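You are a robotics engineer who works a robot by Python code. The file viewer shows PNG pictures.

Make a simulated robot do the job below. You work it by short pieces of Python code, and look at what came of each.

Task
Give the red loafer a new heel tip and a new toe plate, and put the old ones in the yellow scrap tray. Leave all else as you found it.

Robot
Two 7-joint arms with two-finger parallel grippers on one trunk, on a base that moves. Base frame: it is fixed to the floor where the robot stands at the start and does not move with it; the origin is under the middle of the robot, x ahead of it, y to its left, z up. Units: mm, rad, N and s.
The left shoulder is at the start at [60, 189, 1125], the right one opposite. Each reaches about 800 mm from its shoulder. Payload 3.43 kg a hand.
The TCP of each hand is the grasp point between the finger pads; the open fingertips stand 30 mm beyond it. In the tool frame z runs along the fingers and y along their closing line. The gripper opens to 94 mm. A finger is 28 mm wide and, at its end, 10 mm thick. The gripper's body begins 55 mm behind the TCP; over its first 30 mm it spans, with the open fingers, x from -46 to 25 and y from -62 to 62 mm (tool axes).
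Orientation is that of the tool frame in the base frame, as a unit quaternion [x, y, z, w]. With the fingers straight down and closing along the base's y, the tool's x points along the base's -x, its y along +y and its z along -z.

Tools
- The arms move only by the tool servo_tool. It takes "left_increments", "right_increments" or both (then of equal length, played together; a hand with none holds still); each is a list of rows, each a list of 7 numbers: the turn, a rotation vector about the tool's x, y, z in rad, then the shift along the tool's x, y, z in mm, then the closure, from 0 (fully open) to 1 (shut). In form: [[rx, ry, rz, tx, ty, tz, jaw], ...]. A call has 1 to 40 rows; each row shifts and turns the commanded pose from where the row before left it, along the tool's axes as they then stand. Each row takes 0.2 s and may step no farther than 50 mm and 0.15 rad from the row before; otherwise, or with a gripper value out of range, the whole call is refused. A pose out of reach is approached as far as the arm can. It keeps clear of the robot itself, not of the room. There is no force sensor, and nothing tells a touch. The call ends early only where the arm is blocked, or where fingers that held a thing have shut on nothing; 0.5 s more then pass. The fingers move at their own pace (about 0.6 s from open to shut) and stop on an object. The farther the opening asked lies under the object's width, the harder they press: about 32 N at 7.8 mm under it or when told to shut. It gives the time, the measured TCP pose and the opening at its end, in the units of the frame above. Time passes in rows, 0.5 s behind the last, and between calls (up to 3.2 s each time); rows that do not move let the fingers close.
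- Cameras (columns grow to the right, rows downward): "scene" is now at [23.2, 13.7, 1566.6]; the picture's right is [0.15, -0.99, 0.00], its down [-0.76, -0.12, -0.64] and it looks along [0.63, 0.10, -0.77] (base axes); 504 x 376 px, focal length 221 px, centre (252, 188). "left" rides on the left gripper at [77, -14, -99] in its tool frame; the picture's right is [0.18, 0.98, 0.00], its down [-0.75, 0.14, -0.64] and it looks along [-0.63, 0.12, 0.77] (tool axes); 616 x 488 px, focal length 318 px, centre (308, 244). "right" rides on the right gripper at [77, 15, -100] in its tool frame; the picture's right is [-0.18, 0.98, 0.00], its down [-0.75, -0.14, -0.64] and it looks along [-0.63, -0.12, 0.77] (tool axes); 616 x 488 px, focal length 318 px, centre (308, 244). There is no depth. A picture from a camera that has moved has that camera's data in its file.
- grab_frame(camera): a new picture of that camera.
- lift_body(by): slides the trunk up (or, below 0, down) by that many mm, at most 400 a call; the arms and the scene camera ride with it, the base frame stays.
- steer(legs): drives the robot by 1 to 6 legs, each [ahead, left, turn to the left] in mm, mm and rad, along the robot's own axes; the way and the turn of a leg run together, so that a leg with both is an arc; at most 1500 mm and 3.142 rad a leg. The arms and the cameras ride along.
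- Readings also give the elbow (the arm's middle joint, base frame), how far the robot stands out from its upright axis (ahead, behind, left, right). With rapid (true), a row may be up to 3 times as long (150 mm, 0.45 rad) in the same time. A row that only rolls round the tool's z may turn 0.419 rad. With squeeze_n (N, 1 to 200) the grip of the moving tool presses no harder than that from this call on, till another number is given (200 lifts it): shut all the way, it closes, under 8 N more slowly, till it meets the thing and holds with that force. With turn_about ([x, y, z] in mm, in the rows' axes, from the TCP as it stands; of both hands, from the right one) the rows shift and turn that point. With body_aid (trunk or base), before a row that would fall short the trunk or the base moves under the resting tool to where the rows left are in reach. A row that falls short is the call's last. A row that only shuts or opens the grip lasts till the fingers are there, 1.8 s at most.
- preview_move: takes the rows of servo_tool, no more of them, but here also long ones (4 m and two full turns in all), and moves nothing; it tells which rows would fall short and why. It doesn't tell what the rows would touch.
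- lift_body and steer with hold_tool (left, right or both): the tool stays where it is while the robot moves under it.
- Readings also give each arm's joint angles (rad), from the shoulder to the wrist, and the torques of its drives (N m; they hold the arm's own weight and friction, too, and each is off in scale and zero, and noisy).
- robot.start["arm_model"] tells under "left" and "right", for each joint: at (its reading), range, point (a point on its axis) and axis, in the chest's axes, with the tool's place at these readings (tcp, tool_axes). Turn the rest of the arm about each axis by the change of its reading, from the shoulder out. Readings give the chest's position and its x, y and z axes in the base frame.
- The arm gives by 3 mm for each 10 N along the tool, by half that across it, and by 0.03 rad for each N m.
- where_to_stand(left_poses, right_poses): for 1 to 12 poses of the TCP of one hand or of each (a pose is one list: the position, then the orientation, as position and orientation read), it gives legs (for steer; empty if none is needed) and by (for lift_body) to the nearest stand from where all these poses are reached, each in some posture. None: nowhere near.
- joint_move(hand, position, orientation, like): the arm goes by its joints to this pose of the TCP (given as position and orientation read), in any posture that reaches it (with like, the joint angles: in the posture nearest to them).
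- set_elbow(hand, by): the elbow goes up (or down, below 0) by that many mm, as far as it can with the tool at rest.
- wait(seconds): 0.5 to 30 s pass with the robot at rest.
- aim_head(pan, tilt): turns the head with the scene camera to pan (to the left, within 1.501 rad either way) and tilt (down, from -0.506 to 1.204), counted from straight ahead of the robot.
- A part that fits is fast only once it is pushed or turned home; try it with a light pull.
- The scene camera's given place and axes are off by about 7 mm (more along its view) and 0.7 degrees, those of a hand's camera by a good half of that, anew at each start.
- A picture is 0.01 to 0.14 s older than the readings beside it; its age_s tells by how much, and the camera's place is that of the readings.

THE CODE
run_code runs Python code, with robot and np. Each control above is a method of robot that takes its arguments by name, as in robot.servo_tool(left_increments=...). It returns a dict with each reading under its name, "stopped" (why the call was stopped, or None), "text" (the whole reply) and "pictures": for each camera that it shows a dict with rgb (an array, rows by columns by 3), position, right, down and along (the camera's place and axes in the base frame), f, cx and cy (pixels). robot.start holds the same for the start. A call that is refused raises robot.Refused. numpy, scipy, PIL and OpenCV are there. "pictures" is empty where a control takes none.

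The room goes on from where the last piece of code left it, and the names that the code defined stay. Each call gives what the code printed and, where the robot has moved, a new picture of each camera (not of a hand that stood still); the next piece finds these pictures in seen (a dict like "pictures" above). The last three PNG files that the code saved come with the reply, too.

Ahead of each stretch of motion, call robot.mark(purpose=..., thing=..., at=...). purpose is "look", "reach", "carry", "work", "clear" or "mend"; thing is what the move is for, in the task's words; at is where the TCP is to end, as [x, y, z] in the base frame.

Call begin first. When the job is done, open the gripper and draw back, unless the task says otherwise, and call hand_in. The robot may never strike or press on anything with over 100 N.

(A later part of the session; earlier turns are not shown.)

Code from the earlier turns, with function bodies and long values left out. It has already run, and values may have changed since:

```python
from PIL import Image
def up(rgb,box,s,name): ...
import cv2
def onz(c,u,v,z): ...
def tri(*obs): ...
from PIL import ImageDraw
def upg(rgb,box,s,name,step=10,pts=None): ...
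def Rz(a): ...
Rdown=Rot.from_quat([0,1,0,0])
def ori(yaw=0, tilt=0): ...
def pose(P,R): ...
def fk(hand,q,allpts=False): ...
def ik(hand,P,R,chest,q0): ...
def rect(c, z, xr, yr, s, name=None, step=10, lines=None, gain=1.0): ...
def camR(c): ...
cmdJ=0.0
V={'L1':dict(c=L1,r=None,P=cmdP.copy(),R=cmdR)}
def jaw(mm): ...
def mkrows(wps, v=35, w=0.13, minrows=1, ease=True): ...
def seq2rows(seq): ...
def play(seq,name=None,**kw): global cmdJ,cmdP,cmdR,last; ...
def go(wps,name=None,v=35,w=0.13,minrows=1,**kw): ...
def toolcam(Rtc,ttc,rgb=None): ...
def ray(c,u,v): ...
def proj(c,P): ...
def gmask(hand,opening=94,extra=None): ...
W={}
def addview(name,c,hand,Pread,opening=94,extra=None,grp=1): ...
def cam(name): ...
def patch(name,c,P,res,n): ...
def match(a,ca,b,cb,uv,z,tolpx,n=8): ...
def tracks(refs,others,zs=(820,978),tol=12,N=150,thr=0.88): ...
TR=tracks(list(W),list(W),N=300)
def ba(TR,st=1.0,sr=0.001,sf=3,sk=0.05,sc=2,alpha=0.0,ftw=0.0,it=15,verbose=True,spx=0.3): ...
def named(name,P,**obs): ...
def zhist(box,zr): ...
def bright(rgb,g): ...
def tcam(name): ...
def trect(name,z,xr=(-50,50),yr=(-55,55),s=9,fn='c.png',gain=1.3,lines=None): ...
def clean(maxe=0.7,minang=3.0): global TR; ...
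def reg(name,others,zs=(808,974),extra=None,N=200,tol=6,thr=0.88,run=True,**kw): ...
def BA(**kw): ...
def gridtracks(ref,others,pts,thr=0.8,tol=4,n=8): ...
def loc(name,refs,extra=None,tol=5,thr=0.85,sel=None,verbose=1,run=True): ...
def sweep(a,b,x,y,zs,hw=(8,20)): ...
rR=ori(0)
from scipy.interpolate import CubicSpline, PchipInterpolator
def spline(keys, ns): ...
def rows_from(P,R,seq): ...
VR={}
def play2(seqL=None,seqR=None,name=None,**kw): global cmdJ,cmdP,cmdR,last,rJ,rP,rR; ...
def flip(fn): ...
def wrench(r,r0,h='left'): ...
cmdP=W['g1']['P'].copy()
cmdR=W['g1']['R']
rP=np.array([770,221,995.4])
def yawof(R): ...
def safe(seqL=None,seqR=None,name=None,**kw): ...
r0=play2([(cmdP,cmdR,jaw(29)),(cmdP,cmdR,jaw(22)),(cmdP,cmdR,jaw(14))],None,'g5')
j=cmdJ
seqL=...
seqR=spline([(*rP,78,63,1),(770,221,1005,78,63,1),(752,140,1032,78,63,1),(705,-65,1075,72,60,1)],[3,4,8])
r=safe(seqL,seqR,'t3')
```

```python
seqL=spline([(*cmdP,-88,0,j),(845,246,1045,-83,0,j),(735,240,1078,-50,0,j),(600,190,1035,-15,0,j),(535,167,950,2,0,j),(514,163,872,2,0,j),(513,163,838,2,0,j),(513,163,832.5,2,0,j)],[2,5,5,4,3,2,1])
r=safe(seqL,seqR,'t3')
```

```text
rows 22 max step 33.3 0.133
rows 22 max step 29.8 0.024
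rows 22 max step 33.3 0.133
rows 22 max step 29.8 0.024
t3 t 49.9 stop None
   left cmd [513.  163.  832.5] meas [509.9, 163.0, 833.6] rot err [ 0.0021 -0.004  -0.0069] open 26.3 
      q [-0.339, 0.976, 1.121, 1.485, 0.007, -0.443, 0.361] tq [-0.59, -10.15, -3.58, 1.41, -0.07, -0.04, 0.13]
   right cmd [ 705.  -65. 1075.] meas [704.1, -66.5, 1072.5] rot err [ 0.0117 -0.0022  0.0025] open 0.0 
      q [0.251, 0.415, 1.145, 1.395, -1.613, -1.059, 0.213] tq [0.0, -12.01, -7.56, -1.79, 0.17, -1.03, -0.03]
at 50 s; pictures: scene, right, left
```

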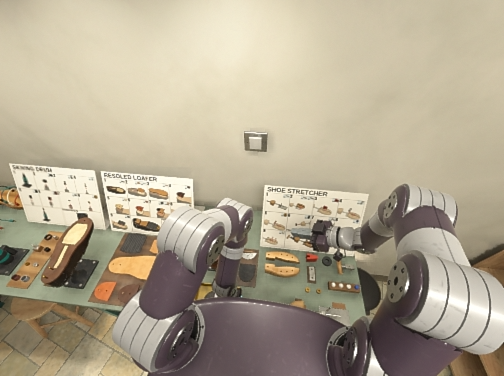

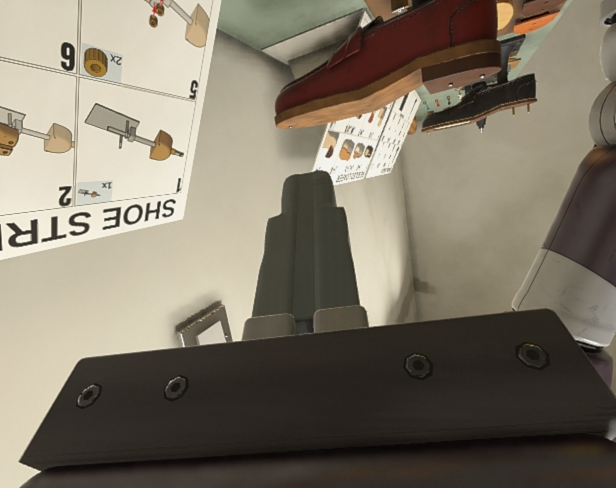

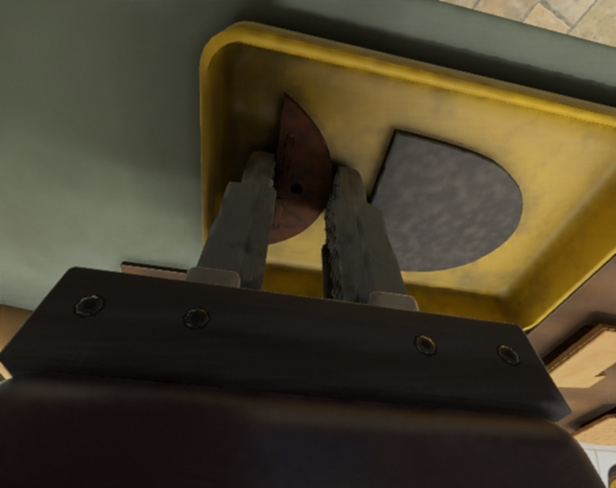

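```python
robot.mark(purpose="clear",thing="old toe plate in the yellow scrap tray",at=[513,163,832])
P=cmdP-[0,0,1.2]
play2([(P,cmdR,cmdJ),(P,cmdR,jaw(33))],None,'t4')
robot.mark(purpose="reach",thing="new heel tip",at=[632.5,117.3,843])
seqL=spline([(*cmdP,2,0,cmdJ),(514,162,878,4,0,cmdJ),(590,124,908,55,0,jaw(84))],[3,8])
r=safe(seqL,None,'n1')
seqL=spline([(*cmdP,55,0,cmdJ),(630,117.5,880,90,0,cmdJ),(632.5,117.3,866,92,0,cmdJ)],[6,2])
r=safe(seqL+seqL[-1:],None,'n2')
Image.fromarray(V['n1']['c']['rgb']).resize((1232,976),Image.BICUBIC).save('a.png')
Image.fromarray(V['n2']['c']['rgb']).resize((1232,976),Image.BICUBIC).save('b.png')
```

```text
rows 2 max step 1.2 0.0
t4 t 50.6 stop None
   left cmd [513.  163.  831.3] meas [510.1, 162.5, 833.4] rot err [-0.      0.002  -0.0029] open 33.1 
      q [-0.337, 0.977, 1.119, 1.484, 0.0, -0.438, 0.37] tq [-0.24, -11.02, -4.25, 0.44, 0.0, -0.42, 0.07]
   right cmd [ 705.  -65. 1075.] meas [704.0, -66.8, 1072.5] rot err [ 0.0147 -0.0034  0.0037] open 0.0 
      q [0.251, 0.417, 1.145, 1.395, -1.613, -1.059, 0.213] tq [0.11, -11.35, -8.0, -1.84, 0.11, -1.02, 0.05]
rows 11 max step 19.0 0.177
rows 11 max step 19.0 0.177
Traceback (most recent call last):
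  File "code46", line 7, in <module>
    r=safe(seqL,None,'n1')
  File "code37", line 11, in safe
    return play2(seqL,seqR,name,**kw)
  File "code29", line 8, in play2
    r=robot.servo_tool(**a,**kw);last=r
Refused: row 10 steps farther than a row can; nothing moved
at 51 s; pictures: scene, left
```

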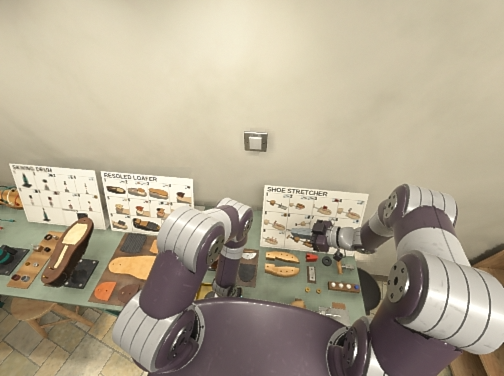

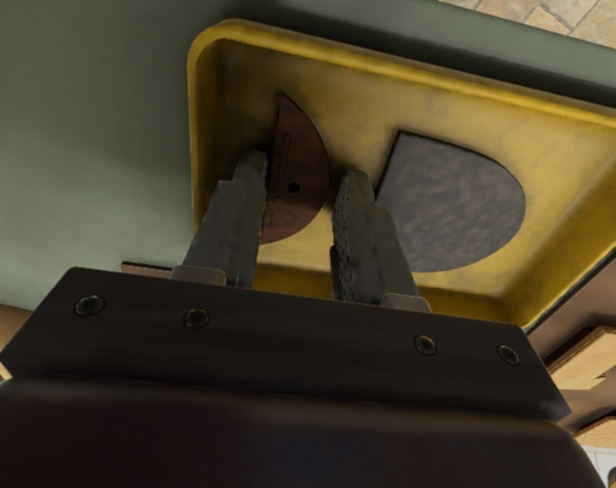

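```python
from scipy.interpolate import CubicHermiteSpline
def spline(keys,ns,vmax=38,wmax=0.145):
    K=np.array(keys,float);t=np.r_[0,np.cumsum(ns)].astype(float);f=PchipInterpolator(t,K);d=f.derivative()(t)
    d[0]=0.5*(K[1]-K[0])/ns[0];d[-1]=0.3*(K[-1]-K[-2])/ns[-1];f=CubicHermiteSpline(t,K,d)
    n=int(t[-1])
    while True:
        S=[(k[:3],ori(k[3],k[4]),float(np.clip(k[5],0,1))) for k in f(np.linspace(0,t[-1],n+1))]
        if all(np.linalg.norm(a[0]-b[0])<=vmax and (a[1].inv()*b[1]).magnitude()<=wmax for a,b in zip(S,S[1:])): return S[1:]
        n+=1
seqL=spline([(*cmdP,2,0,cmdJ),(514,162,875,5,0,cmdJ),(590,124,908,50,0,jaw(84))],[3,7])
r=safe(seqL,None,'n1')
seqL=spline([(*cmdP,50,0,cmdJ),(629,117.8,880,87,0,cmdJ),(632.5,117.3,866,92,0,cmdJ)],[5,2])
r=safe(seqL+seqL[-1:],None,'n2')
Image.fromarray(V['n1']['c']['rgb']).resize((1232,976),Image.BICUBIC).save('a.png')
Image.fromarray(V['n2']['c']['rgb']).resize((1232,976),Image.BICUBIC).save('b.png')
```

```text
rows 11 max step 16.1 0.138
rows 11 max step 16.1 0.138
n1 t 53.3 stop None
   left cmd [590. 124. 908.] meas [586.4, 121.9, 909.3] rot err [ 0.0008 -0.0018 -0.0035] open 84.6 
      q [-0.386, 0.721, 0.958, 1.611, 0.007, -0.152, 1.25] tq [0.04, -12.68, -8.29, 0.39, -0.01, -0.06, 0.03]
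   right cmd [ 705.  -65. 1075.] meas [704.3, -66.7, 1072.6] rot err [ 0.0135 -0.003   0.0005] open 0.0 
      q [0.251, 0.415, 1.145, 1.396, -1.613, -1.059, 0.211] tq [-0.04, -11.34, -7.86, -1.89, 0.14, -1.03, 0.0]
rows 9 max step 10.2 0.14
rows 9 max step 10.2 0.14
n2 t 55.3 stop None
   left cmd [632.5 117.3 866. ] meas [628.1, 116.8, 867.1] rot err [ 0.0057 -0.0027  0.0019] open 84.6 
      q [-0.356, 0.909, 0.911, 1.36, 0.157, -0.042, 1.805] tq [-0.43, -14.21, -7.78, -0.58, -0.1, -0.2, 0.04]
   right cmd [ 705.  -65. 1075.] meas [704.5, -66.7, 1072.5] rot err [ 0.0141 -0.0039  0.0015] open 0.0 
      q [0.251, 0.414, 1.145, 1.396, -1.613, -1.059, 0.211] tq [0.29, -11.99, -7.5, -1.58, 0.18, -1.1, -0.05]
at 55 s; pictures: scene, left, a.png, b.png
```

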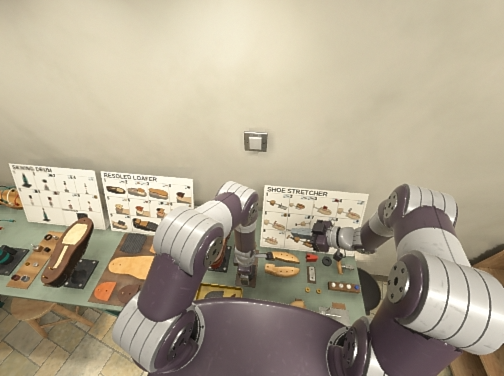

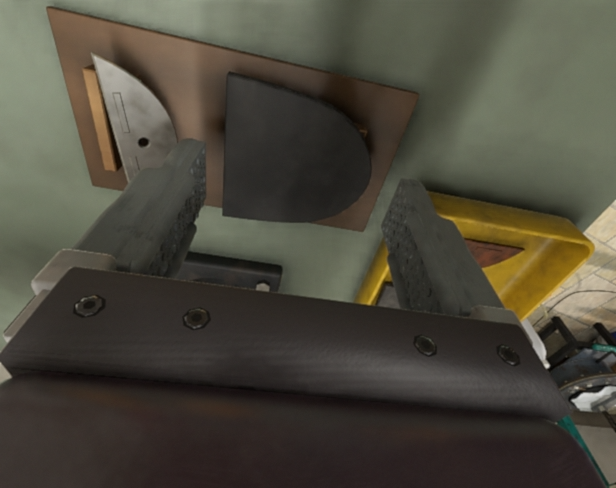

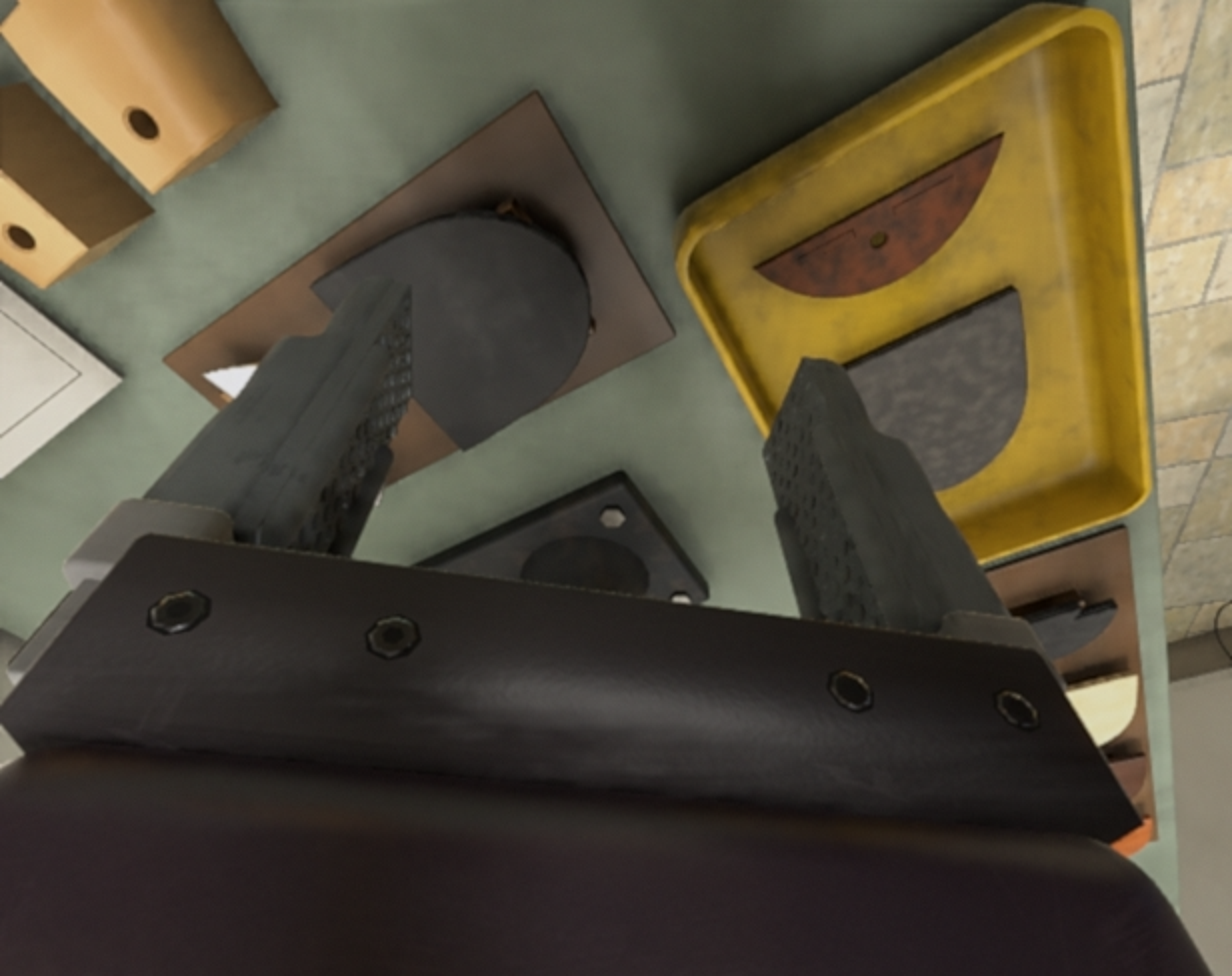

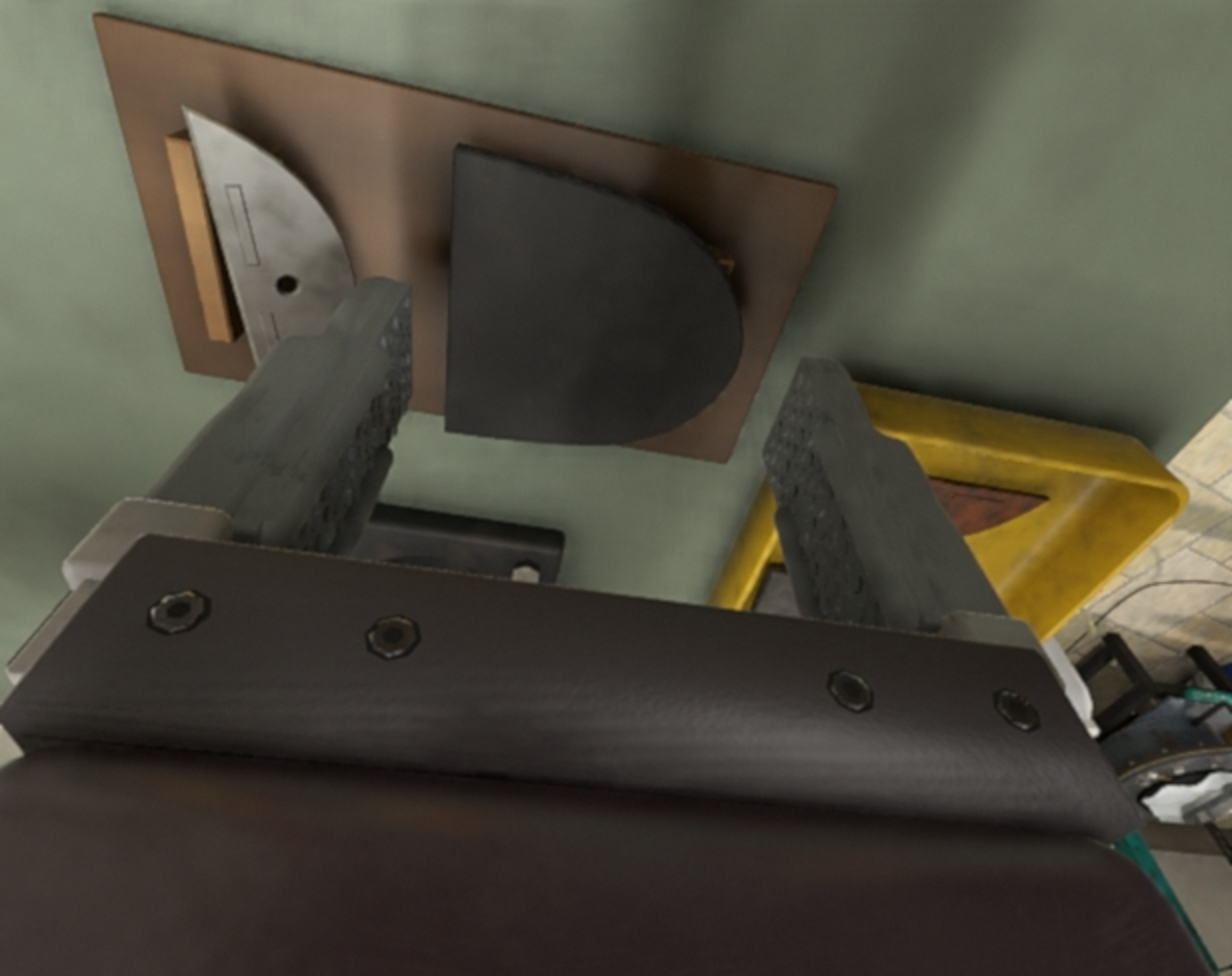

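```python
for t in TR:
    if t['P'][0]<572 and 115<t['P'][1]<310: t['gone']=True
def zooms(items,fn='a.png',h=10,s=14,g=1.6,cols=4):
    ims=[]
    for n,u,v in items:
        rgb=(W[n]['rgb'] if n in W else V[n]['c']['rgb']);a,b=int(u)-h,int(v)-h
        im=Image.fromarray(bright(rgb,g)).crop((a,b,a+2*h,b+2*h)).resize((2*h*s,2*h*s),Image.BICUBIC);d=ImageDraw.Draw(im)
        X,Y=(u-a)*s,(v-b)*s;d.ellipse([X-2,Y-2,X+2,Y+2],fill=(255,0,0));d.text((3,3),f'{n} {u:.1f},{v:.1f}',fill=(0,255,255));ims.append(im)
    S=Image.new('RGB',(cols*2*h*s,((len(ims)-1)//cols+1)*2*h*s))
    for i,im in enumerate(ims):S.paste(im,((i%cols)*2*h*s,(i//cols)*2*h*s))
    S.save(fn)
zooms([('n2',47,7.5),('n2',419,93.5),('n2',364,231.5),('n2',92.5,185.5),('n2',228,74.5),('n2',222,215),('n2',91.5,53.5),('n2',143.5,142.3),
       ('n1',81.5,180),('n1',268,46),('n1',337,168),('n1',156,143.5),('n1',232,225),('n1',101,187.5),('n1',306.5,258.5),('g2',211,73.5)])
```

```text
at 55 s; pictures: a.png
```

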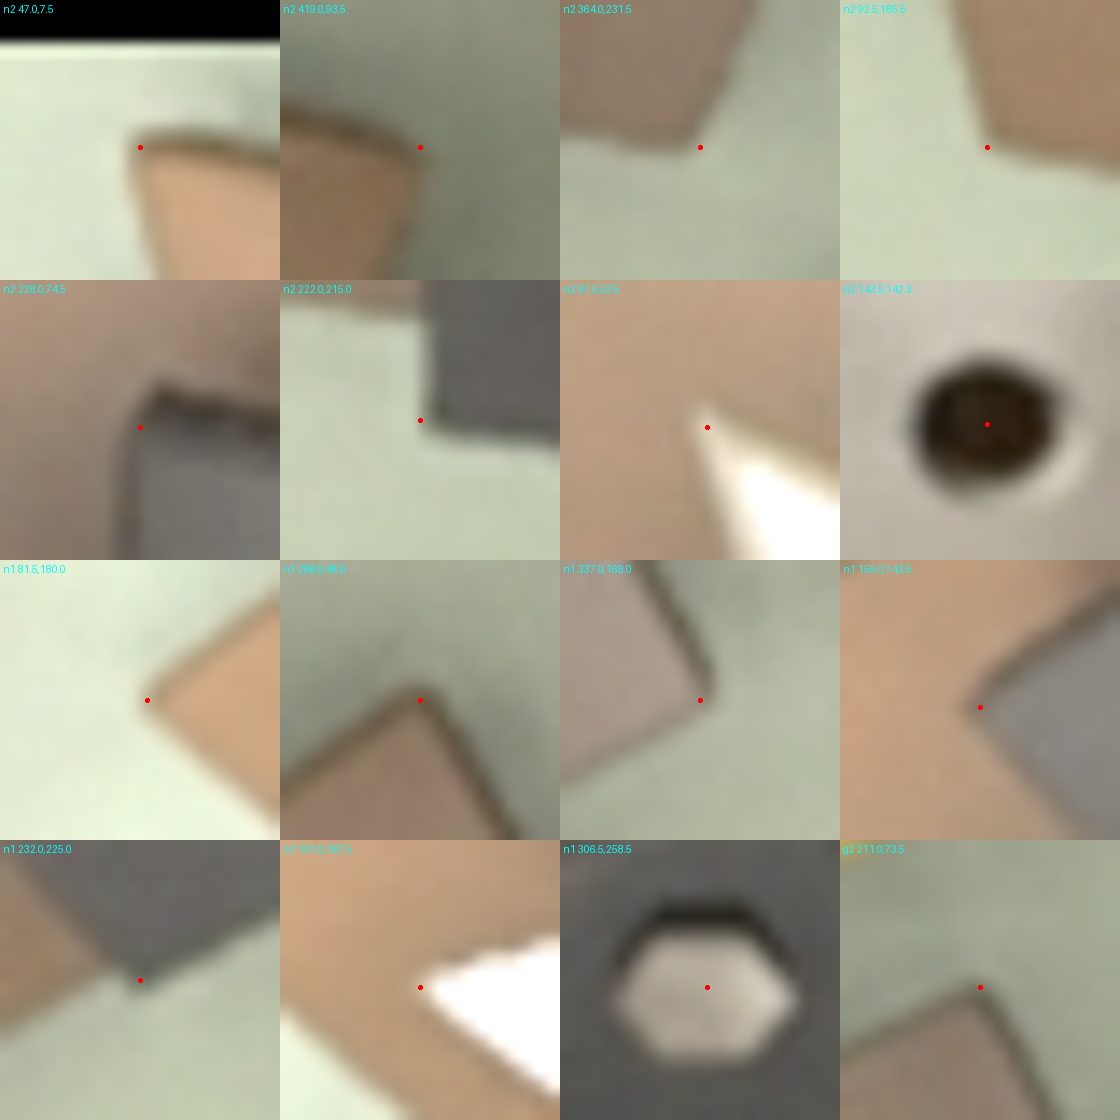

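```python
for n in('n1','n2'): loc(n,None,run=False)
named('matFR',(749,77,801),n2=(46.3,7.6),n1=(81.2,180),g2=(225.5,220.5),R1=(379,112))
named('matNR',(582,72,801),n2=(419.2,94),n1=(267.8,46.1),L0=(102,148.5),R0=(427,252.3))
named('matNL',(580,160,801),n2=(363.2,232.2),n1=(337.5,168.4),g2=(211,73.8))
named('matFL',(746,163,801),n2=(92.5,185.6),g1=(243,275.6),R1=(436,99.5),L0=(187.7,260.3))
named('nFR',(670,82,817),n2=(227.6,73.8),n1=(155.8,143.5),R1=(382,58.5),R0=(433,301.5))
named('nFL',(668,156,817),n2=(222.2,216),n1=(232,226),g1=(227,235.8),g2=(246,155.3),R1=(438,45))
named('pR',(723,86,817),n2=(90.8,52.3),n1=(100.7,187.3),g2=(217.8,212.3),R1=(386.5,98.2))
named('pL',(716,161,817),g1=(237,267),R1=(438.5,81.3),L0=(182,253))
named('hole',None,g1=(204.4,259.8),g2=(238.9,192),n2=(143.4,142.7))
named('boltNR',None,n1=(306.5,259.3),g1=(279.4,213.3))
named('boltNL',None,g1=(338.5,214.3),g2=(337,86.6))
BA(verbose=False);clean();BA(verbose=2)
trect('n2',W['n2']['P'][2]-817.3,fn='a.png',gain=2)
rect(cam('n2'),815,(680,760),(70,170),10,'b.png',gain=1.3)
```

```text
matched 10
matched 0
kept 318 of 318
median err 0.148 n>1 0 of 1241 prior chi2 84.8
mountL [-4.2009  2.9802  1.7912  0.0029 -0.0014 -0.0093 -0.231  -0.0009 -0.1165  0.1212] 
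  sd [0.3308 0.2732 0.5831 0.0009 0.001  0.002  0.3477 0.0007 0.2164 0.2529]
mountR [-3.3602 -3.4601  8.1933  0.0002 -0.0071 -0.0012  0.3239  0.0003 -0.0136 -0.0167] g [ 1.8595 -1.342  -0.4247  0.0017 -0.0746  1.0906]
n1 n 17 P [588.9 121.3 909. ] -Pc [ 0.6 -0.3  1.4] -Pr [-0.7  0.1 -0.4] -cmd [-1.1 -2.7  1. ] dr [-0.2 -0.2  1.1]
n2 n 8 P [631.4 115.8 866.5] -Pc [ 0.9 -0.7 -0. ] -Pr [ 0.1 -0.3 -0.7] -cmd [-1.1 -1.5  0.5] dr [-0.1 -0.1  0.1]
heelFR [676.4 208.7 972.7] sdz 1.3 {'h1': 0.1, 'h2': 0.6, 'R1': 0.4, 'h3': 0.7}
heelFL [671.9 282.6 972.3] sdz 1.34 {'h1': 0.3, 'h2': 0.3, 'h3': 0.0}
stud [850.9 243.9 971.3] sdz 1.26 {'L1': 0.1, 'R1': 0.1}
boltNL [636.3 275.1 814.4] sdz 1.15 {'L0': 0.1, 'R0': 0.0, 'g1': 0.1, 'g2': 0.1}
boltNR [637.9 213.2 814.5] sdz 0.85 {'L0': 0.1, 'R1': 0.3, 'h2': 0.2, 'n1': 0.1, 'g1': 0.0}
boltFR [733.5 215.5 816.1] sdz 3.11 {'R1': 0.2, 'h2': 0.1}
hole [709.8 122.6 813.3] sdz 0.86 {'R1': 0.1, 'R0': 0.3, 'g1': 0.1, 'g2': 0.3, 'n2': 0.1}
matFR [748.2  77.6 801.8] sdz 1.17 {'n2': 0.2, 'n1': 0.8, 'g2': 0.2, 'R1': 0.7}
matNR [584.2  73.2 801.4] sdz 0.91 {'n2': 0.2, 'n1': 0.1, 'L0': 0.8, 'R0': 0.6}
matNL [582.1 158.3 801.9] sdz 0.87 {'n2': 0.1, 'n1': 0.4, 'g2': 0.2}
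matFL [746.5 163.1 801.2] sdz 0.98 {'n2': 0.1, 'g1': 0.3, 'R1': 0.6, 'L0': 0.8}
nFR [671.3  81.7 815.9] sdz 1.0 {'n2': 0.1, 'n1': 0.1, 'R1': 0.3, 'R0': 0.1}
nFL [668.9 155.3 816.7] sdz 0.82 {'n2': 0.2, 'n1': 0.2, 'g1': 0.1, 'g2': 0.9, 'R1': 0.8}
pR [723.5  85.2 820.1] sdz 0.96 {'n2': 0.1, 'n1': 0.1, 'g2': 0.2, 'R1': 0.5}
pL [716.  160.9 817. ] sdz 1.26 {'g1': 0.4, 'R1': 0.4, 'L0': 0.2}
at 55 s; pictures: a.png, b.png
```

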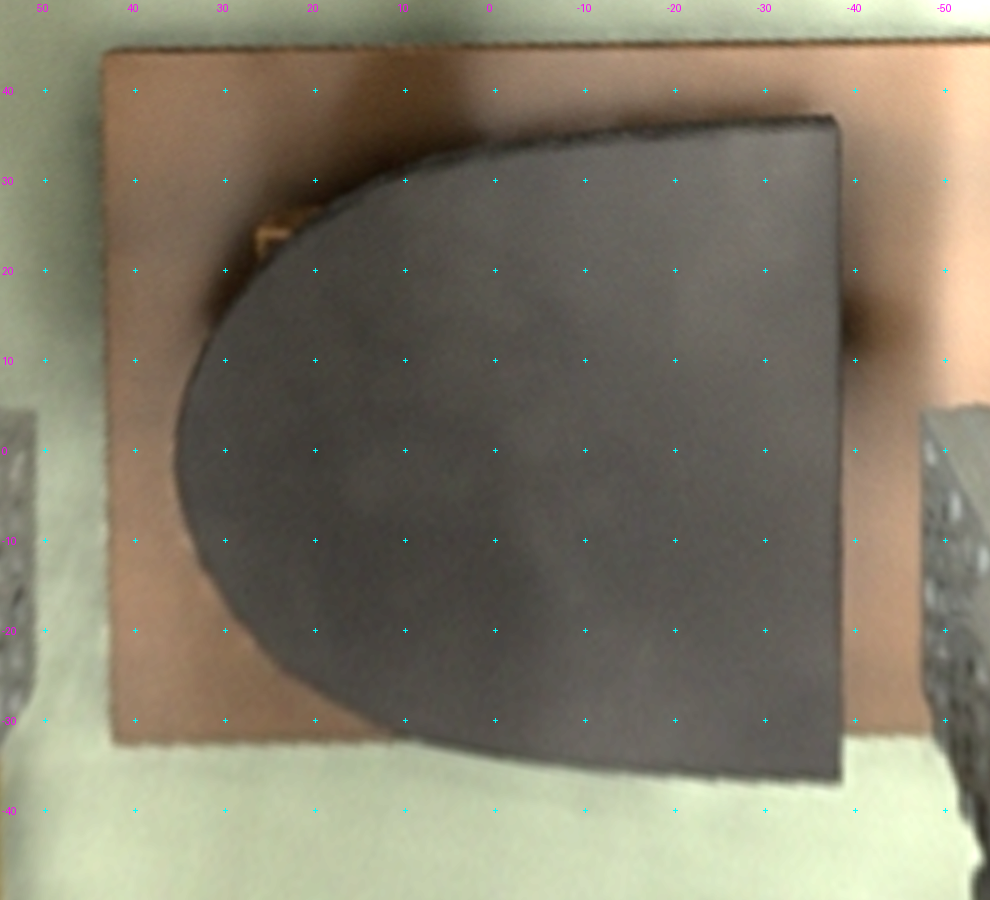

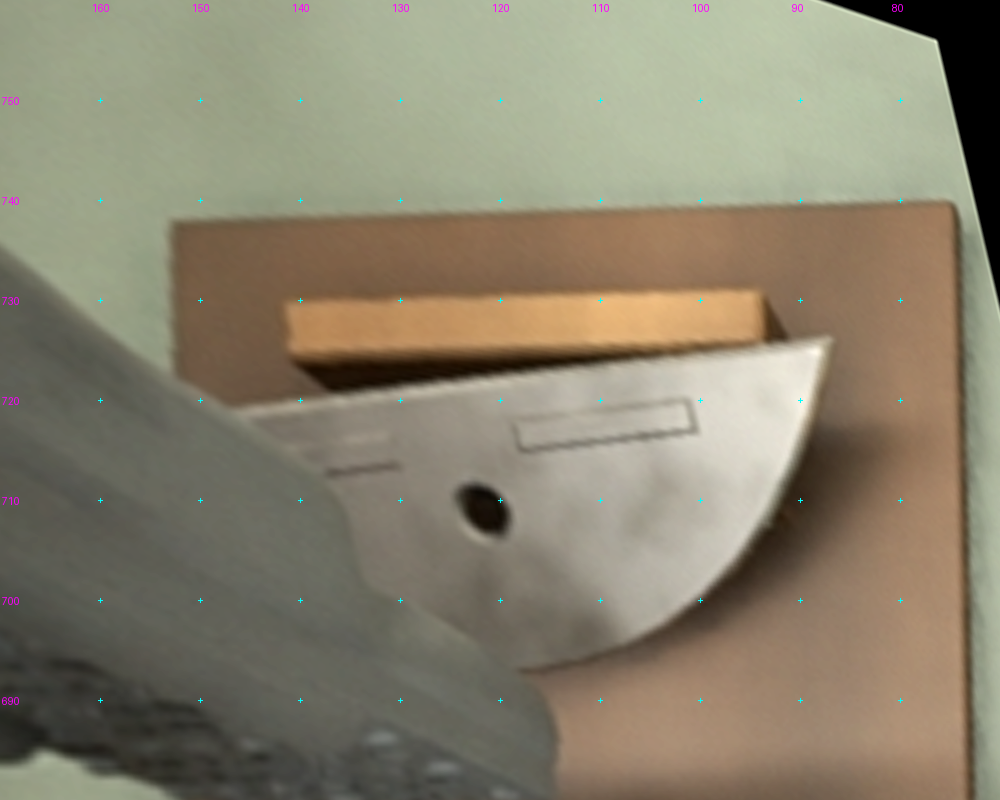

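```python
d=cmdR.apply([-0.4,-1.4,24.0])
seqL=[(cmdP+d*np.array([a,a,b]),cmdR,jaw(80)) for a,b in((0.7,0.35),(1,0.7),(1,0.92),(1,1),(1,1))]
r=safe(seqL,None,'n3')
trect('n3',25.7,fn='a.png',gain=2)
def edgepts(name,curve,z,rng=2.0,sign=0,c=None,chan=None):
    # curve: Nx2 in frame of camera dict c (default tool); returns refined points + strength
    c=c or tcam(name);g=cv2.GaussianBlur(c['rgb'].astype(np.float32),(0,0),0.6)
    g=(g/255)**2.2
    curve=np.array(curve,float);T=np.gradient(curve,axis=0);T/=np.linalg.norm(T,axis=1)[:,None];N=np.c_[T[:,1],-T[:,0]]
    s=np.arange(-rng,rng+.01,0.05);out=[]
    for q,t,n in zip(curve,T,N):
        Q=q+s[:,None,None]*n+np.linspace(-.8,.8,5)[None,:,None]*t;Q=np.concatenate([Q,np.full(Q.shape[:2]+(1,),z)],-1)
        uv=(proj(c,Q)-.5).astype(np.float32);pr=cv2.remap(g,uv[...,0],uv[...,1],cv2.INTER_CUBIC).mean(1)
        from scipy.ndimage import gaussian_filter1d
        d=gaussian_filter1d(pr,3,axis=0,order=1,mode='nearest')
        m=np.linalg.norm(d,axis=1) if chan is None else d@np.array(chan,float)
        i=m.argmax();out.append([*(q+s[i]*n),m[i]*1000])
    return np.array(out)
# outline of the old tip as held (tool frame, z=24.6)
base=np.array([(36,-36),(35.3,-20),(33.8,0),(31.3,10),(26.5,20),(17.5,30),(8,35.4),(-1,36.8),(-10,35.4),(-19.5,30),(-28.5,20),(-33.2,10),(-35.5,0),(-37.2,-20),(-38,-36)])
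tt=np.r_[0,np.cumsum(np.linalg.norm(np.diff(base,axis=0),axis=1))];HC=CubicSpline(tt,base)(np.linspace(0,tt[-1],70))
E=edgepts('h7',HC,24.6,1.2);F=edgepts('h7',[(x,-37) for x in np.linspace(-36,34,20)],24.6,1.2)
print(E.round(2)[::3]);print(F.round(2)[::2])
```

```text
rows 5 max step 8.5 0.0
rows 5 max step 8.5 0.0
n3 t 56.4 stop None
   left cmd [633.9 117.7 842. ] meas [631.1, 115.7, 841.3] rot err [ 0.0043 -0.0013  0.0019] open 80.6 
      q [-0.354, 1.011, 0.895, 1.278, 0.162, -0.042, 1.798] tq [-0.33, -14.44, -7.62, -0.83, -0.09, -0.12, 0.08]
   right cmd [ 705.  -65. 1075.] meas [704.3, -66.7, 1072.6] rot err [ 0.0135 -0.003   0.0005] open 0.0 
      q [0.251, 0.415, 1.145, 1.396, -1.613, -1.059, 0.211] tq [0.14, -11.24, -7.7, -1.54, 0.13, -1.05, 0.03]
[[ 35.8  -36.02   5.91]
 [ 35.53 -28.12   7.77]
 [ 35.06 -20.21   4.17]
 [ 34.44 -12.31   5.58]
 [ 34.47  -4.39   4.04]
 [ 32.51   3.26   3.62]
 [ 30.57  10.86   4.18]
 [ 27.35  18.03   4.74]
 [ 23.8   25.29  12.31]
 [ 17.44  30.3    5.11]
 [ 10.67  34.55   6.12]
 [  3.09  37.19  13.25]
 [ -5.03  37.25   5.86]
 [-12.65  34.67   7.42]
 [-19.38  30.35   5.81]
 [-25.22  24.89   3.29]
 [-29.57  18.24  24.72]
 [-32.9   11.05   4.4 ]
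 [-35.05   3.42   3.02]
 [-36.1   -4.43   5.19]
 [-36.95 -12.29   6.95]
 [-37.71 -20.19   4.57]
 [-38.14 -28.09   8.23]
 [-38.4  -35.97  13.1 ]]
[[-36.   -37.15  28.15]
 [-28.63 -37.25  15.46]
 [-21.26 -37.4    5.8 ]
 [-13.89 -37.5    3.83]
 [ -6.53 -37.5    3.9 ]
 [  0.84 -36.6    3.82]
 [  8.21 -36.8    5.84]
 [ 15.58 -36.85   8.17]
 [ 22.95 -37.1    6.19]
 [ 30.32 -37.2    5.79]]
at 56 s; pictures: scene, left, a.png
```

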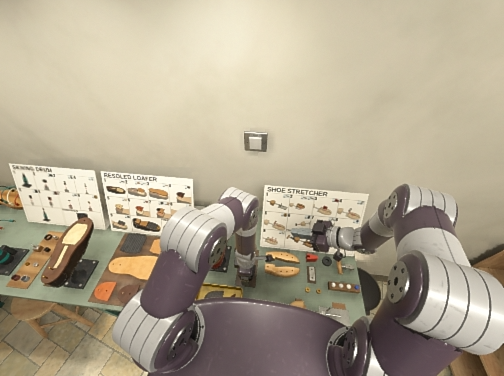

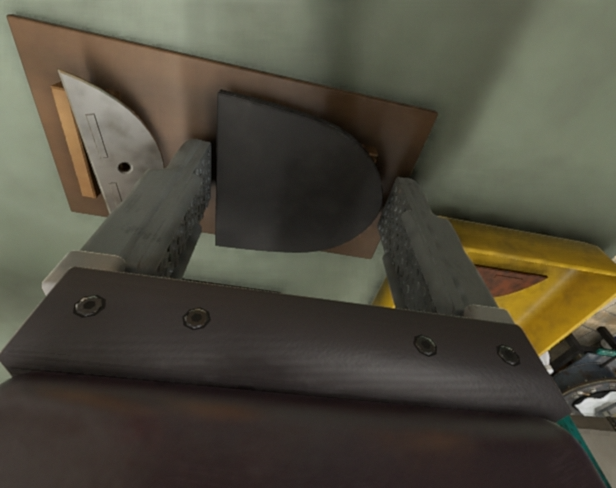

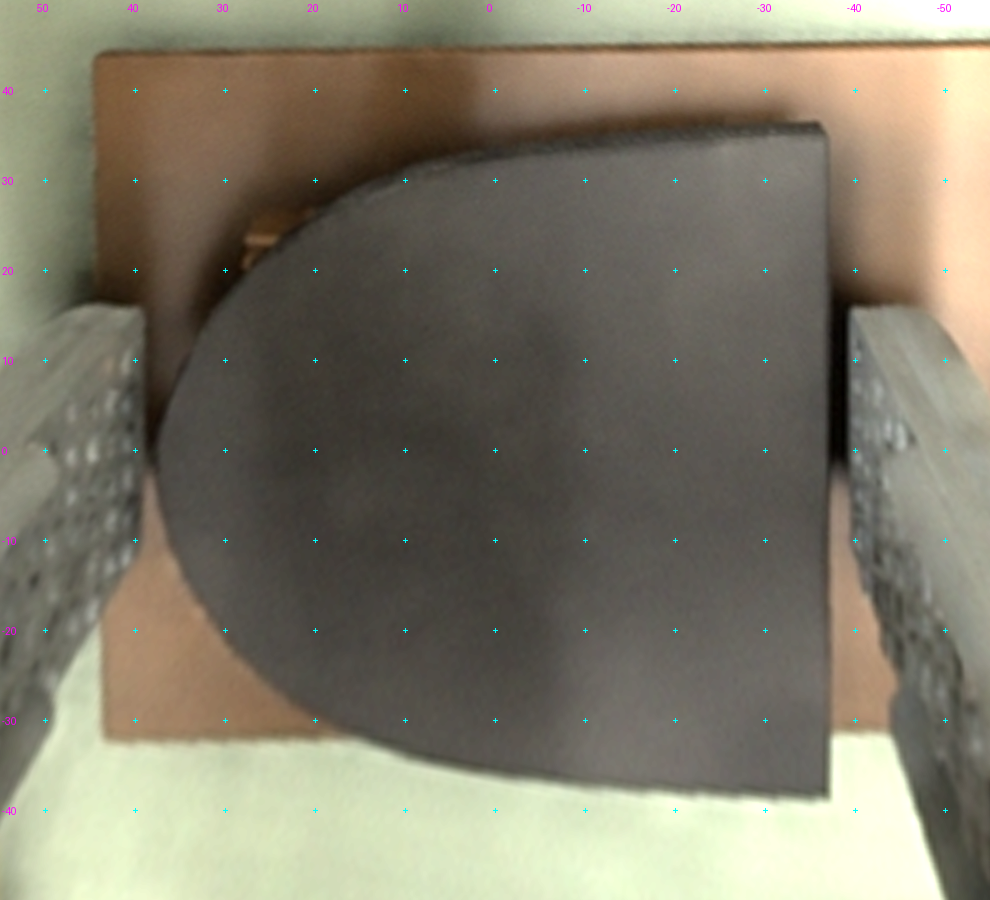

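```python
P=cmdP+[0,0,1.6]
r=play2([(P,cmdR,cmdJ),(P,cmdR,jaw(77)),(P,cmdR,jaw(71)),(P,cmdR,jaw(64))],None,'n4')
zooms([('h8',217.3,93),('h8',215,246),('n3',217.3,93),('n3',215,246),('n4',217.3,93),('n4',215,246),('h8',382,200),('n4',382,200)],g=2.2)
```

```text
rows 4 max step 1.6 0.0
n4 t 57.8 stop None
   left cmd [633.9 117.7 843.6] meas [629.9, 115.4, 844.0] rot err [ 0.0071 -0.0013  0.0019] open 73.7 
      q [-0.353, 0.997, 0.911, 1.271, 0.133, -0.035, 1.829] tq [-0.71, -13.32, -6.72, -0.41, -0.11, -0.19, 0.04]
   right cmd [ 705.  -65. 1075.] meas [704.2, -66.4, 1072.6] rot err [ 0.0135 -0.003   0.0005] open 0.0 
      q [0.251, 0.419, 1.145, 1.393, -1.613, -1.059, 0.209] tq [0.22, -11.65, -7.53, -2.04, 0.13, -1.0, 0.0]
at 58 s; pictures: scene, left, a.png
```

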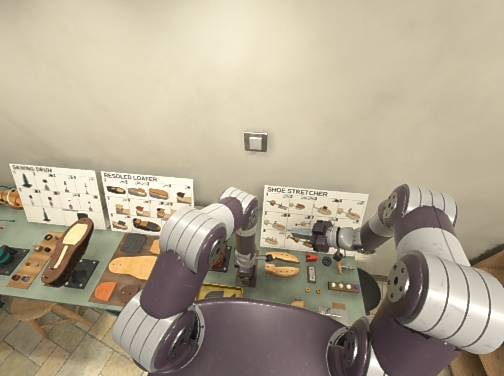

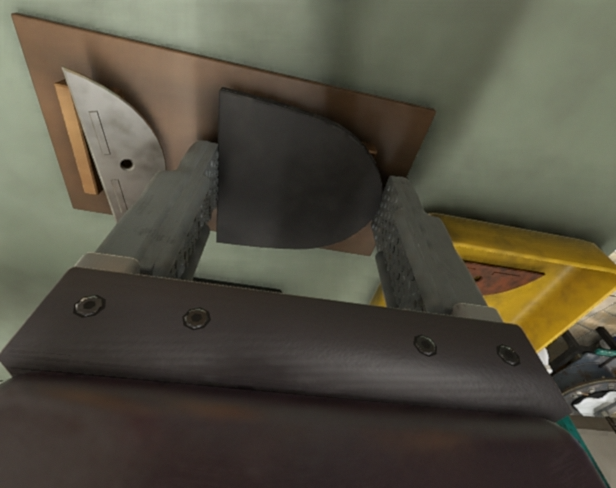

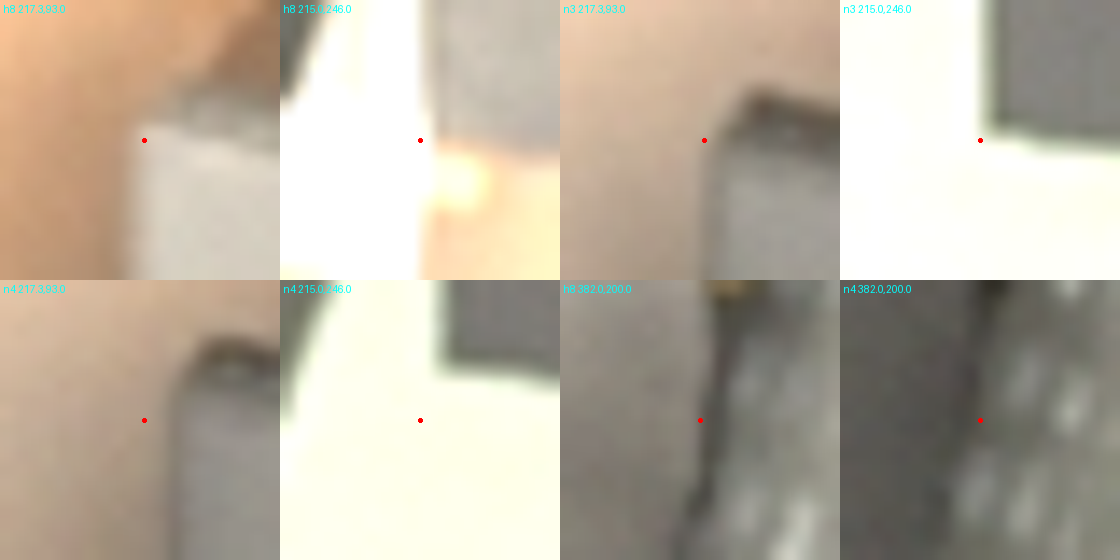

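```python
robot.mark(purpose="carry",thing="new heel tip onto the red loafer's heel",at=[638.5,242.5,999])
j=cmdJ
seqL=spline([(*cmdP,92,0,j),(634,117.7,862,92,0,j),(635,128,985,92.5,0,j),(637,185,1040,93,0,j),(638.5,240,1028,93.3,0,j),(638.5,243,1011,93.3,0,j)],[2,5,3,3,3])
r=safe(seqL+seqL[-1:],None,'p1')
loc('p1',None,extra=[(210,80),(330,95),(390,190),(375,245),(300,258),(210,250)])
trect('p1',27.1,fn='a.png',gain=1.8)
upg(bright(VR['p1']['c']['rgb'],1.5),(390,30,530,130),8,'b.png')
```

```text
rows 17 max step 31.3 0.003
rows 17 max step 31.3 0.003
p1 t 61.4 stop None
   left cmd [ 638.5  243.  1011. ] meas [633.7, 243.2, 1012.6] rot err [ 0.0043 -0.0013 -0.001 ] open 73.7 
      q [0.084, 0.361, 0.92, 1.745, -0.035, 0.11, 1.574] tq [0.05, -11.67, -10.28, -1.69, -0.18, -0.27, 0.05]
   right cmd [ 705.  -65. 1075.] meas [704.0, -66.1, 1072.6] rot err [ 0.0051 -0.0037  0.001 ] open 0.0 
      q [0.25, 0.408, 1.161, 1.382, -1.613, -1.052, 0.215] tq [0.46, -11.73, -7.46, -1.85, 0.19, -1.05, 0.0]
matched 20
kept 318 of 318
p1 P [ 637.19  242.27 1012.21] -Pc [0.7 0.3 0.1] -Pr [ 0.3 -0.2 -0.5] -cmd [-1.3 -0.7  1.2] ypr [93.11 -0.24  0.22]
at 61 s; pictures: scene, left, a.png, b.png
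```

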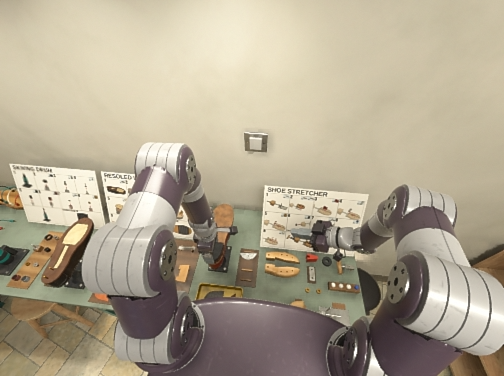

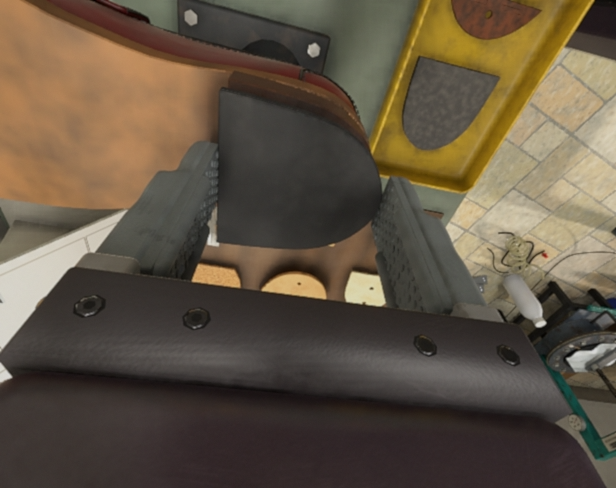

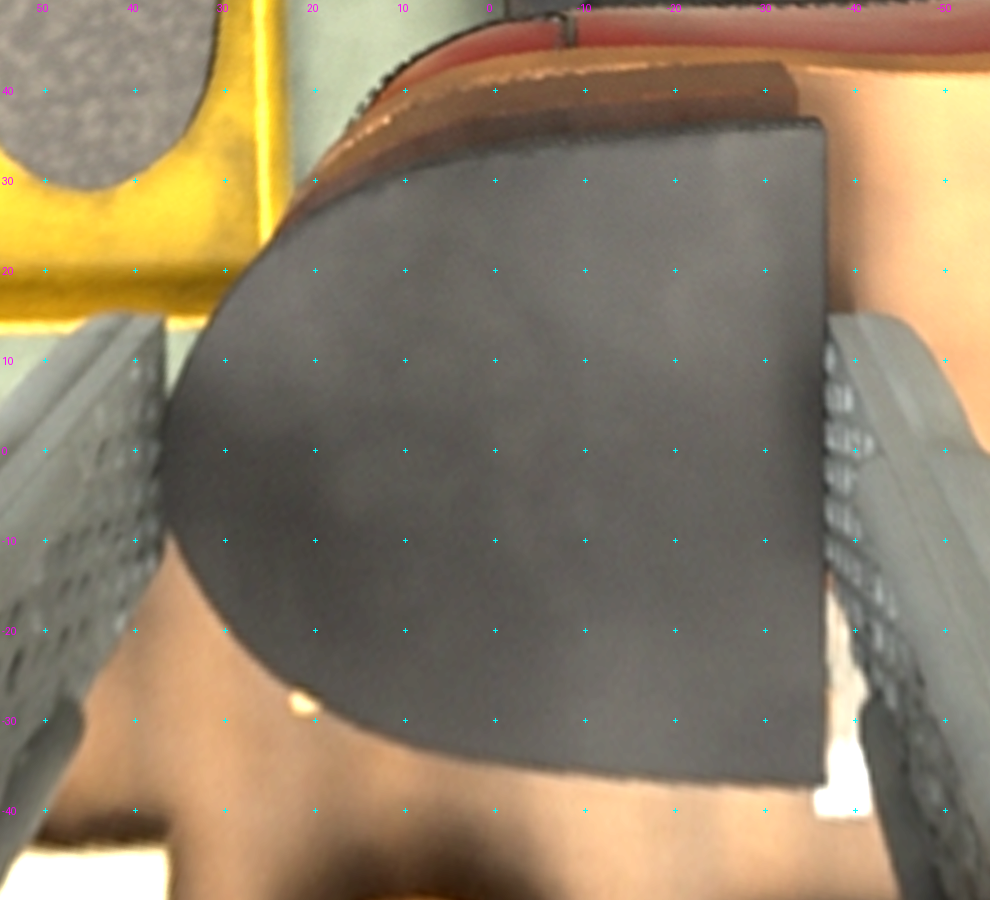

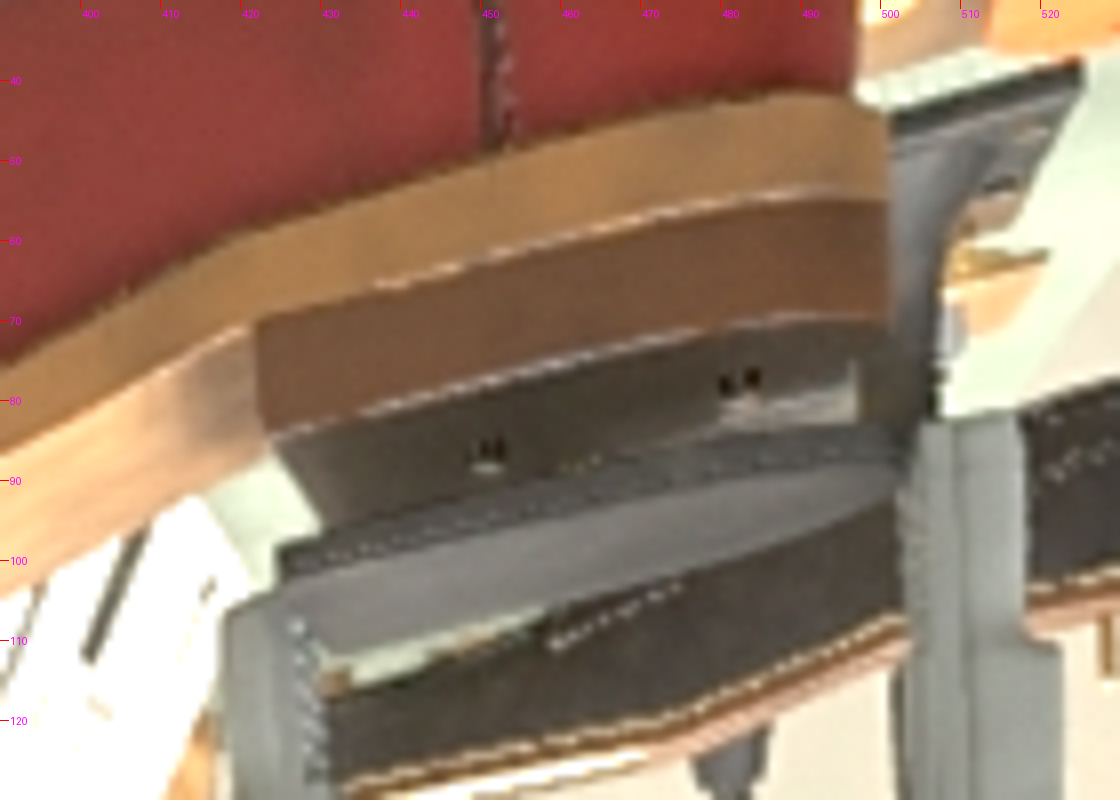

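```python
def solez(x): return np.interp(x,[600,680,742,900],[953.2,953.2,968.7,968.7])
def samp(c,Q,g=None):
    uv=(proj(c,Q)-.5).astype(np.float32);return cv2.remap(c['rgb'].astype(np.float32),uv[...,0],uv[...,1],cv2.INTER_CUBIC)
def hp(I,s1,s2):
    g=np.log(I.mean(-1)+8);return cv2.GaussianBlur(g,(0,0),s1)-cv2.GaussianBlur(g,(0,0),s2)
def align(ca,cb,xr,yr,zf,cen,res=0.5,s1=1.5,s2=8,free=(0,1,3),mask=None,x0=None):
    X,Y=np.meshgrid(np.arange(*xr,res),np.arange(*yr,res),indexing='ij');Q=np.stack([X,Y,zf(X)+0*X],-1)
    A=hp(samp(ca,Q),s1,s2);m=np.ones(A.shape,bool) if mask is None else mask(X,Y)
    a=A[m]-A[m].mean();a/=np.linalg.norm(a);cen=np.array([*cen,0.])
    def f(p_):
        p4=np.zeros(4) if x0 is None else np.array(x0,float);p4[list(free)]=p_
        Q2=(Q-cen)@Rz(p4[3]).as_matrix().T+cen+p4[:3]
        b=hp(samp(cb,Q2),s1,s2)[m];b=b-b.mean();return b/np.linalg.norm(b)-a
    p_=np.zeros(len(free)) if x0 is None else np.array(x0,float)[list(free)]
    for _ in range(25):
        r=f(p_);J=np.stack([(f(p_+0.15*e)-f(p_-0.15*e))/0.3 for e in np.eye(len(free))],1);d=np.linalg.lstsq(J,-r,rcond=None)[0];p_+=np.clip(d,-1,1)
        if np.abs(d).max()<0.003:break
    return p_.round(2),round(float(1-0.5*(f(p_)**2).sum()),3)
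for a,b in(('h7','h3'),('h7','h4'),('h7','h8'),('h7','p1'),('h3','p1')):
    print(a,b,'sole',align(cam(a),cam(b),(692,765),(200,258),solez,(637,243),mask=lambda X,Y:(Y>207-(X-692)*0.1)&(Y<250+(X-692)*0.1)),
      'side',align(cam(a),cam(b),(622,686),(198,210),lambda x:953.2,(637,243),res=0.25,s1=1.5,s2=8,free=(0,1),mask=lambda X,Y:(Y>203)&(Y<209.3)))
ims=[rect(cam(n),953.2,(600,700),(195,235),10,gain=1.7) for n in('h7','h3','p1')]
S=Image.new('RGB',(1200,1000));[S.paste(im,(400*i,0)) for i,im in enumerate(ims)];S.save('a.png')
for n,zs in(('r4',(24.6,)),('h8',(24.6,)),('p1',(26.1,27.1,28.1))):
  for z in zs:
    far=edgepts(n,HC[-14:-1],z,1.6);near=edgepts(n,HC[1:12],z,1.2,chan=(-1,-1,-1));fr=edgepts(n,[(x,-37) for x in np.r_[np.linspace(-36,-26,4),np.linspace(20,33,5)]],z,1.2)
    print(n,z,'far',far[:,0].mean().round(2),'near',np.median(near[:,0]).round(2),'front',fr[:4,1].mean().round(2),fr[4:,1].mean().round(2),'diag',(edgepts(n,HC[-23:-17],z,1.6)[:,:2]-HC[-23:-17]).mean(0).round(2))
```

```text
code53:6: RuntimeWarning: invalid value encountered in log
  g=np.log(I.mean(-1)+8);return cv2.GaussianBlur(g,(0,0),s1)-cv2.GaussianBlur(g,(0,0),s2)
Traceback (most recent call last):
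  File "code53", line 21, in <module>
    print(a,b,'sole',align(cam(a),cam(b),(692,765),(200,258),solez,(637,243),mask=lambda X,Y:(Y>207-(X-692)*0.1)&(Y<250+(X-692)*0.1)),
                     ~~~~~^^^^^^^^^^^^^^^^^^^^^^^^^^^^^^^^^^^^^^^^^^^^^^^^^^^^^^^^^^^^^^^^^^^^^^^^^^^^^^^^^^^^^^^^^^^^^^^^^^^^^^^^^^^
  File "code53", line 17, in align
    r=f(p_);J=np.stack([(f(p_+0.15*e)-f(p_-0.15*e))/0.3 for e in np.eye(len(free))],1);d=np.linalg.lstsq(J,-r,rcond=None)[0];p_+=np.clip(d,-1,1)
                                                                                         ~~~~~~~~~~~~~~~^^^^^^^^^^^^^^^^^
numpy.linalg.LinAlgError: SVD did not converge in Linear Least Squares
at 61 s; pictures: none, as the robot has not moved
```

```python
def samp(c,Q,g=None):
    uv=(proj(c,Q)-.5).astype(np.float32);return np.clip(cv2.remap(c['rgb'].astype(np.float32),uv[...,0],uv[...,1],cv2.INTER_CUBIC,borderMode=cv2.BORDER_REPLICATE),0,255)
def heelreg(a,b):
    print(a,b,'sole',align(cam(a),cam(b),(692,765),(200,258),solez,(637,243),mask=lambda X,Y:(Y>208)&(Y<250+(X-692)*0.1)),
      'side',align(cam(a),cam(b),(622,686),(198,210),lambda x:953.2,(637,243),res=0.25,s1=1.5,s2=8,free=(0,1),mask=lambda X,Y:(Y>203)&(Y<209.3)))
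for a,b in(('h7','h3'),('h7','h4'),('h7','h8'),('h7','p1'),('h3','p1')): heelreg(a,b)
def strip(ns,fn='a.png',z=953.2):
    ims=[rect(cam(n),z,(600,700),(195,235),10,gain=1.7) for n in ns]
    S=Image.new('RGB',(400*len(ns),1000));[S.paste(im,(400*i,0)) for i,im in enumerate(ims)];S.save(fn)
strip(('h7','h3','p1'))
def tipin(n,z):
    far=edgepts(n,HC[-14:-1],z,1.6);near=edgepts(n,HC[1:12],z,1.2,chan=(-1,-1,-1));fr=edgepts(n,[(x,-37) for x in np.r_[np.linspace(-36,-26,4),np.linspace(20,33,5)]],z,1.2)
    print(n,z,'far',far[:,0].mean().round(2),'near',np.median(near[:,0]).round(2),'front',fr[:4,1].mean().round(2),fr[4:,1].mean().round(2),'diag',(edgepts(n,HC[-23:-17],z,1.6)[:,:2]-HC[-23:-17]).mean(0).round(2))
for n,zs in(('r4',(24.6,)),('h7',(24.6,)),('h8',(24.6,)),('p1',(26.1,27.1,28.1))):
  for z in zs: tipin(n,z)
for n in('h7','h8','p1'): print(n,W[n]['P'].round(2),(W[n]['R']*Rdown.inv()).as_euler('zyx',degrees=True).round(2))
```

```text
h7 h3 sole (array([-0.45, -0.04,  0.09]), 0.946) side (array([1.25, 0.65]), 0.809)
h7 h4 sole (array([-0.49,  0.27, -0.26]), 0.977) side (array([-0.53, -0.09]), 0.942)
h7 h8 sole (array([-0.63, -0.45,  0.06]), 0.976) side (array([ 0.17, -0.32]), 0.973)
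h7 p1 sole (array([-0.27,  0.  , -0.03]), 0.933) side (array([-0.16,  0.19]), 0.943)
h3 p1 sole (array([-0.03, -0.36,  0.19]), 0.975) side (array([-0.99, -0.73]), 0.863)
r4 24.6 far -37.33 near 34.76 front -37.36 -37.37 diag [-0.11  0.05]
h7 24.6 far -37.31 near 35.06 front -37.22 -37.12 diag [-0.08  0.04]
h8 24.6 far -37.36 near 34.96 front -37.28 -36.98 diag [-0.16  0.08]
p1 26.1 far -36.09 near 35.16 front -37.11 -36.98 diag [ 0.83 -0.38]
p1 27.1 far -36.97 near 34.86 front -37.33 -37.18 diag [ 0.06 -0.03]
p1 28.1 far -37.85 near 34.56 front -37.53 -37.37 diag [-0.71  0.32]
h7 [637.47 242.42 996.77] [93.3  -0.02  0.  ]
h8 [637.89 241.93 996.75] [93.37  0.23  0.  ]
p1 [ 637.19  242.27 1012.21] [93.11 -0.24  0.22]
at 61 s; pictures: a.png
```

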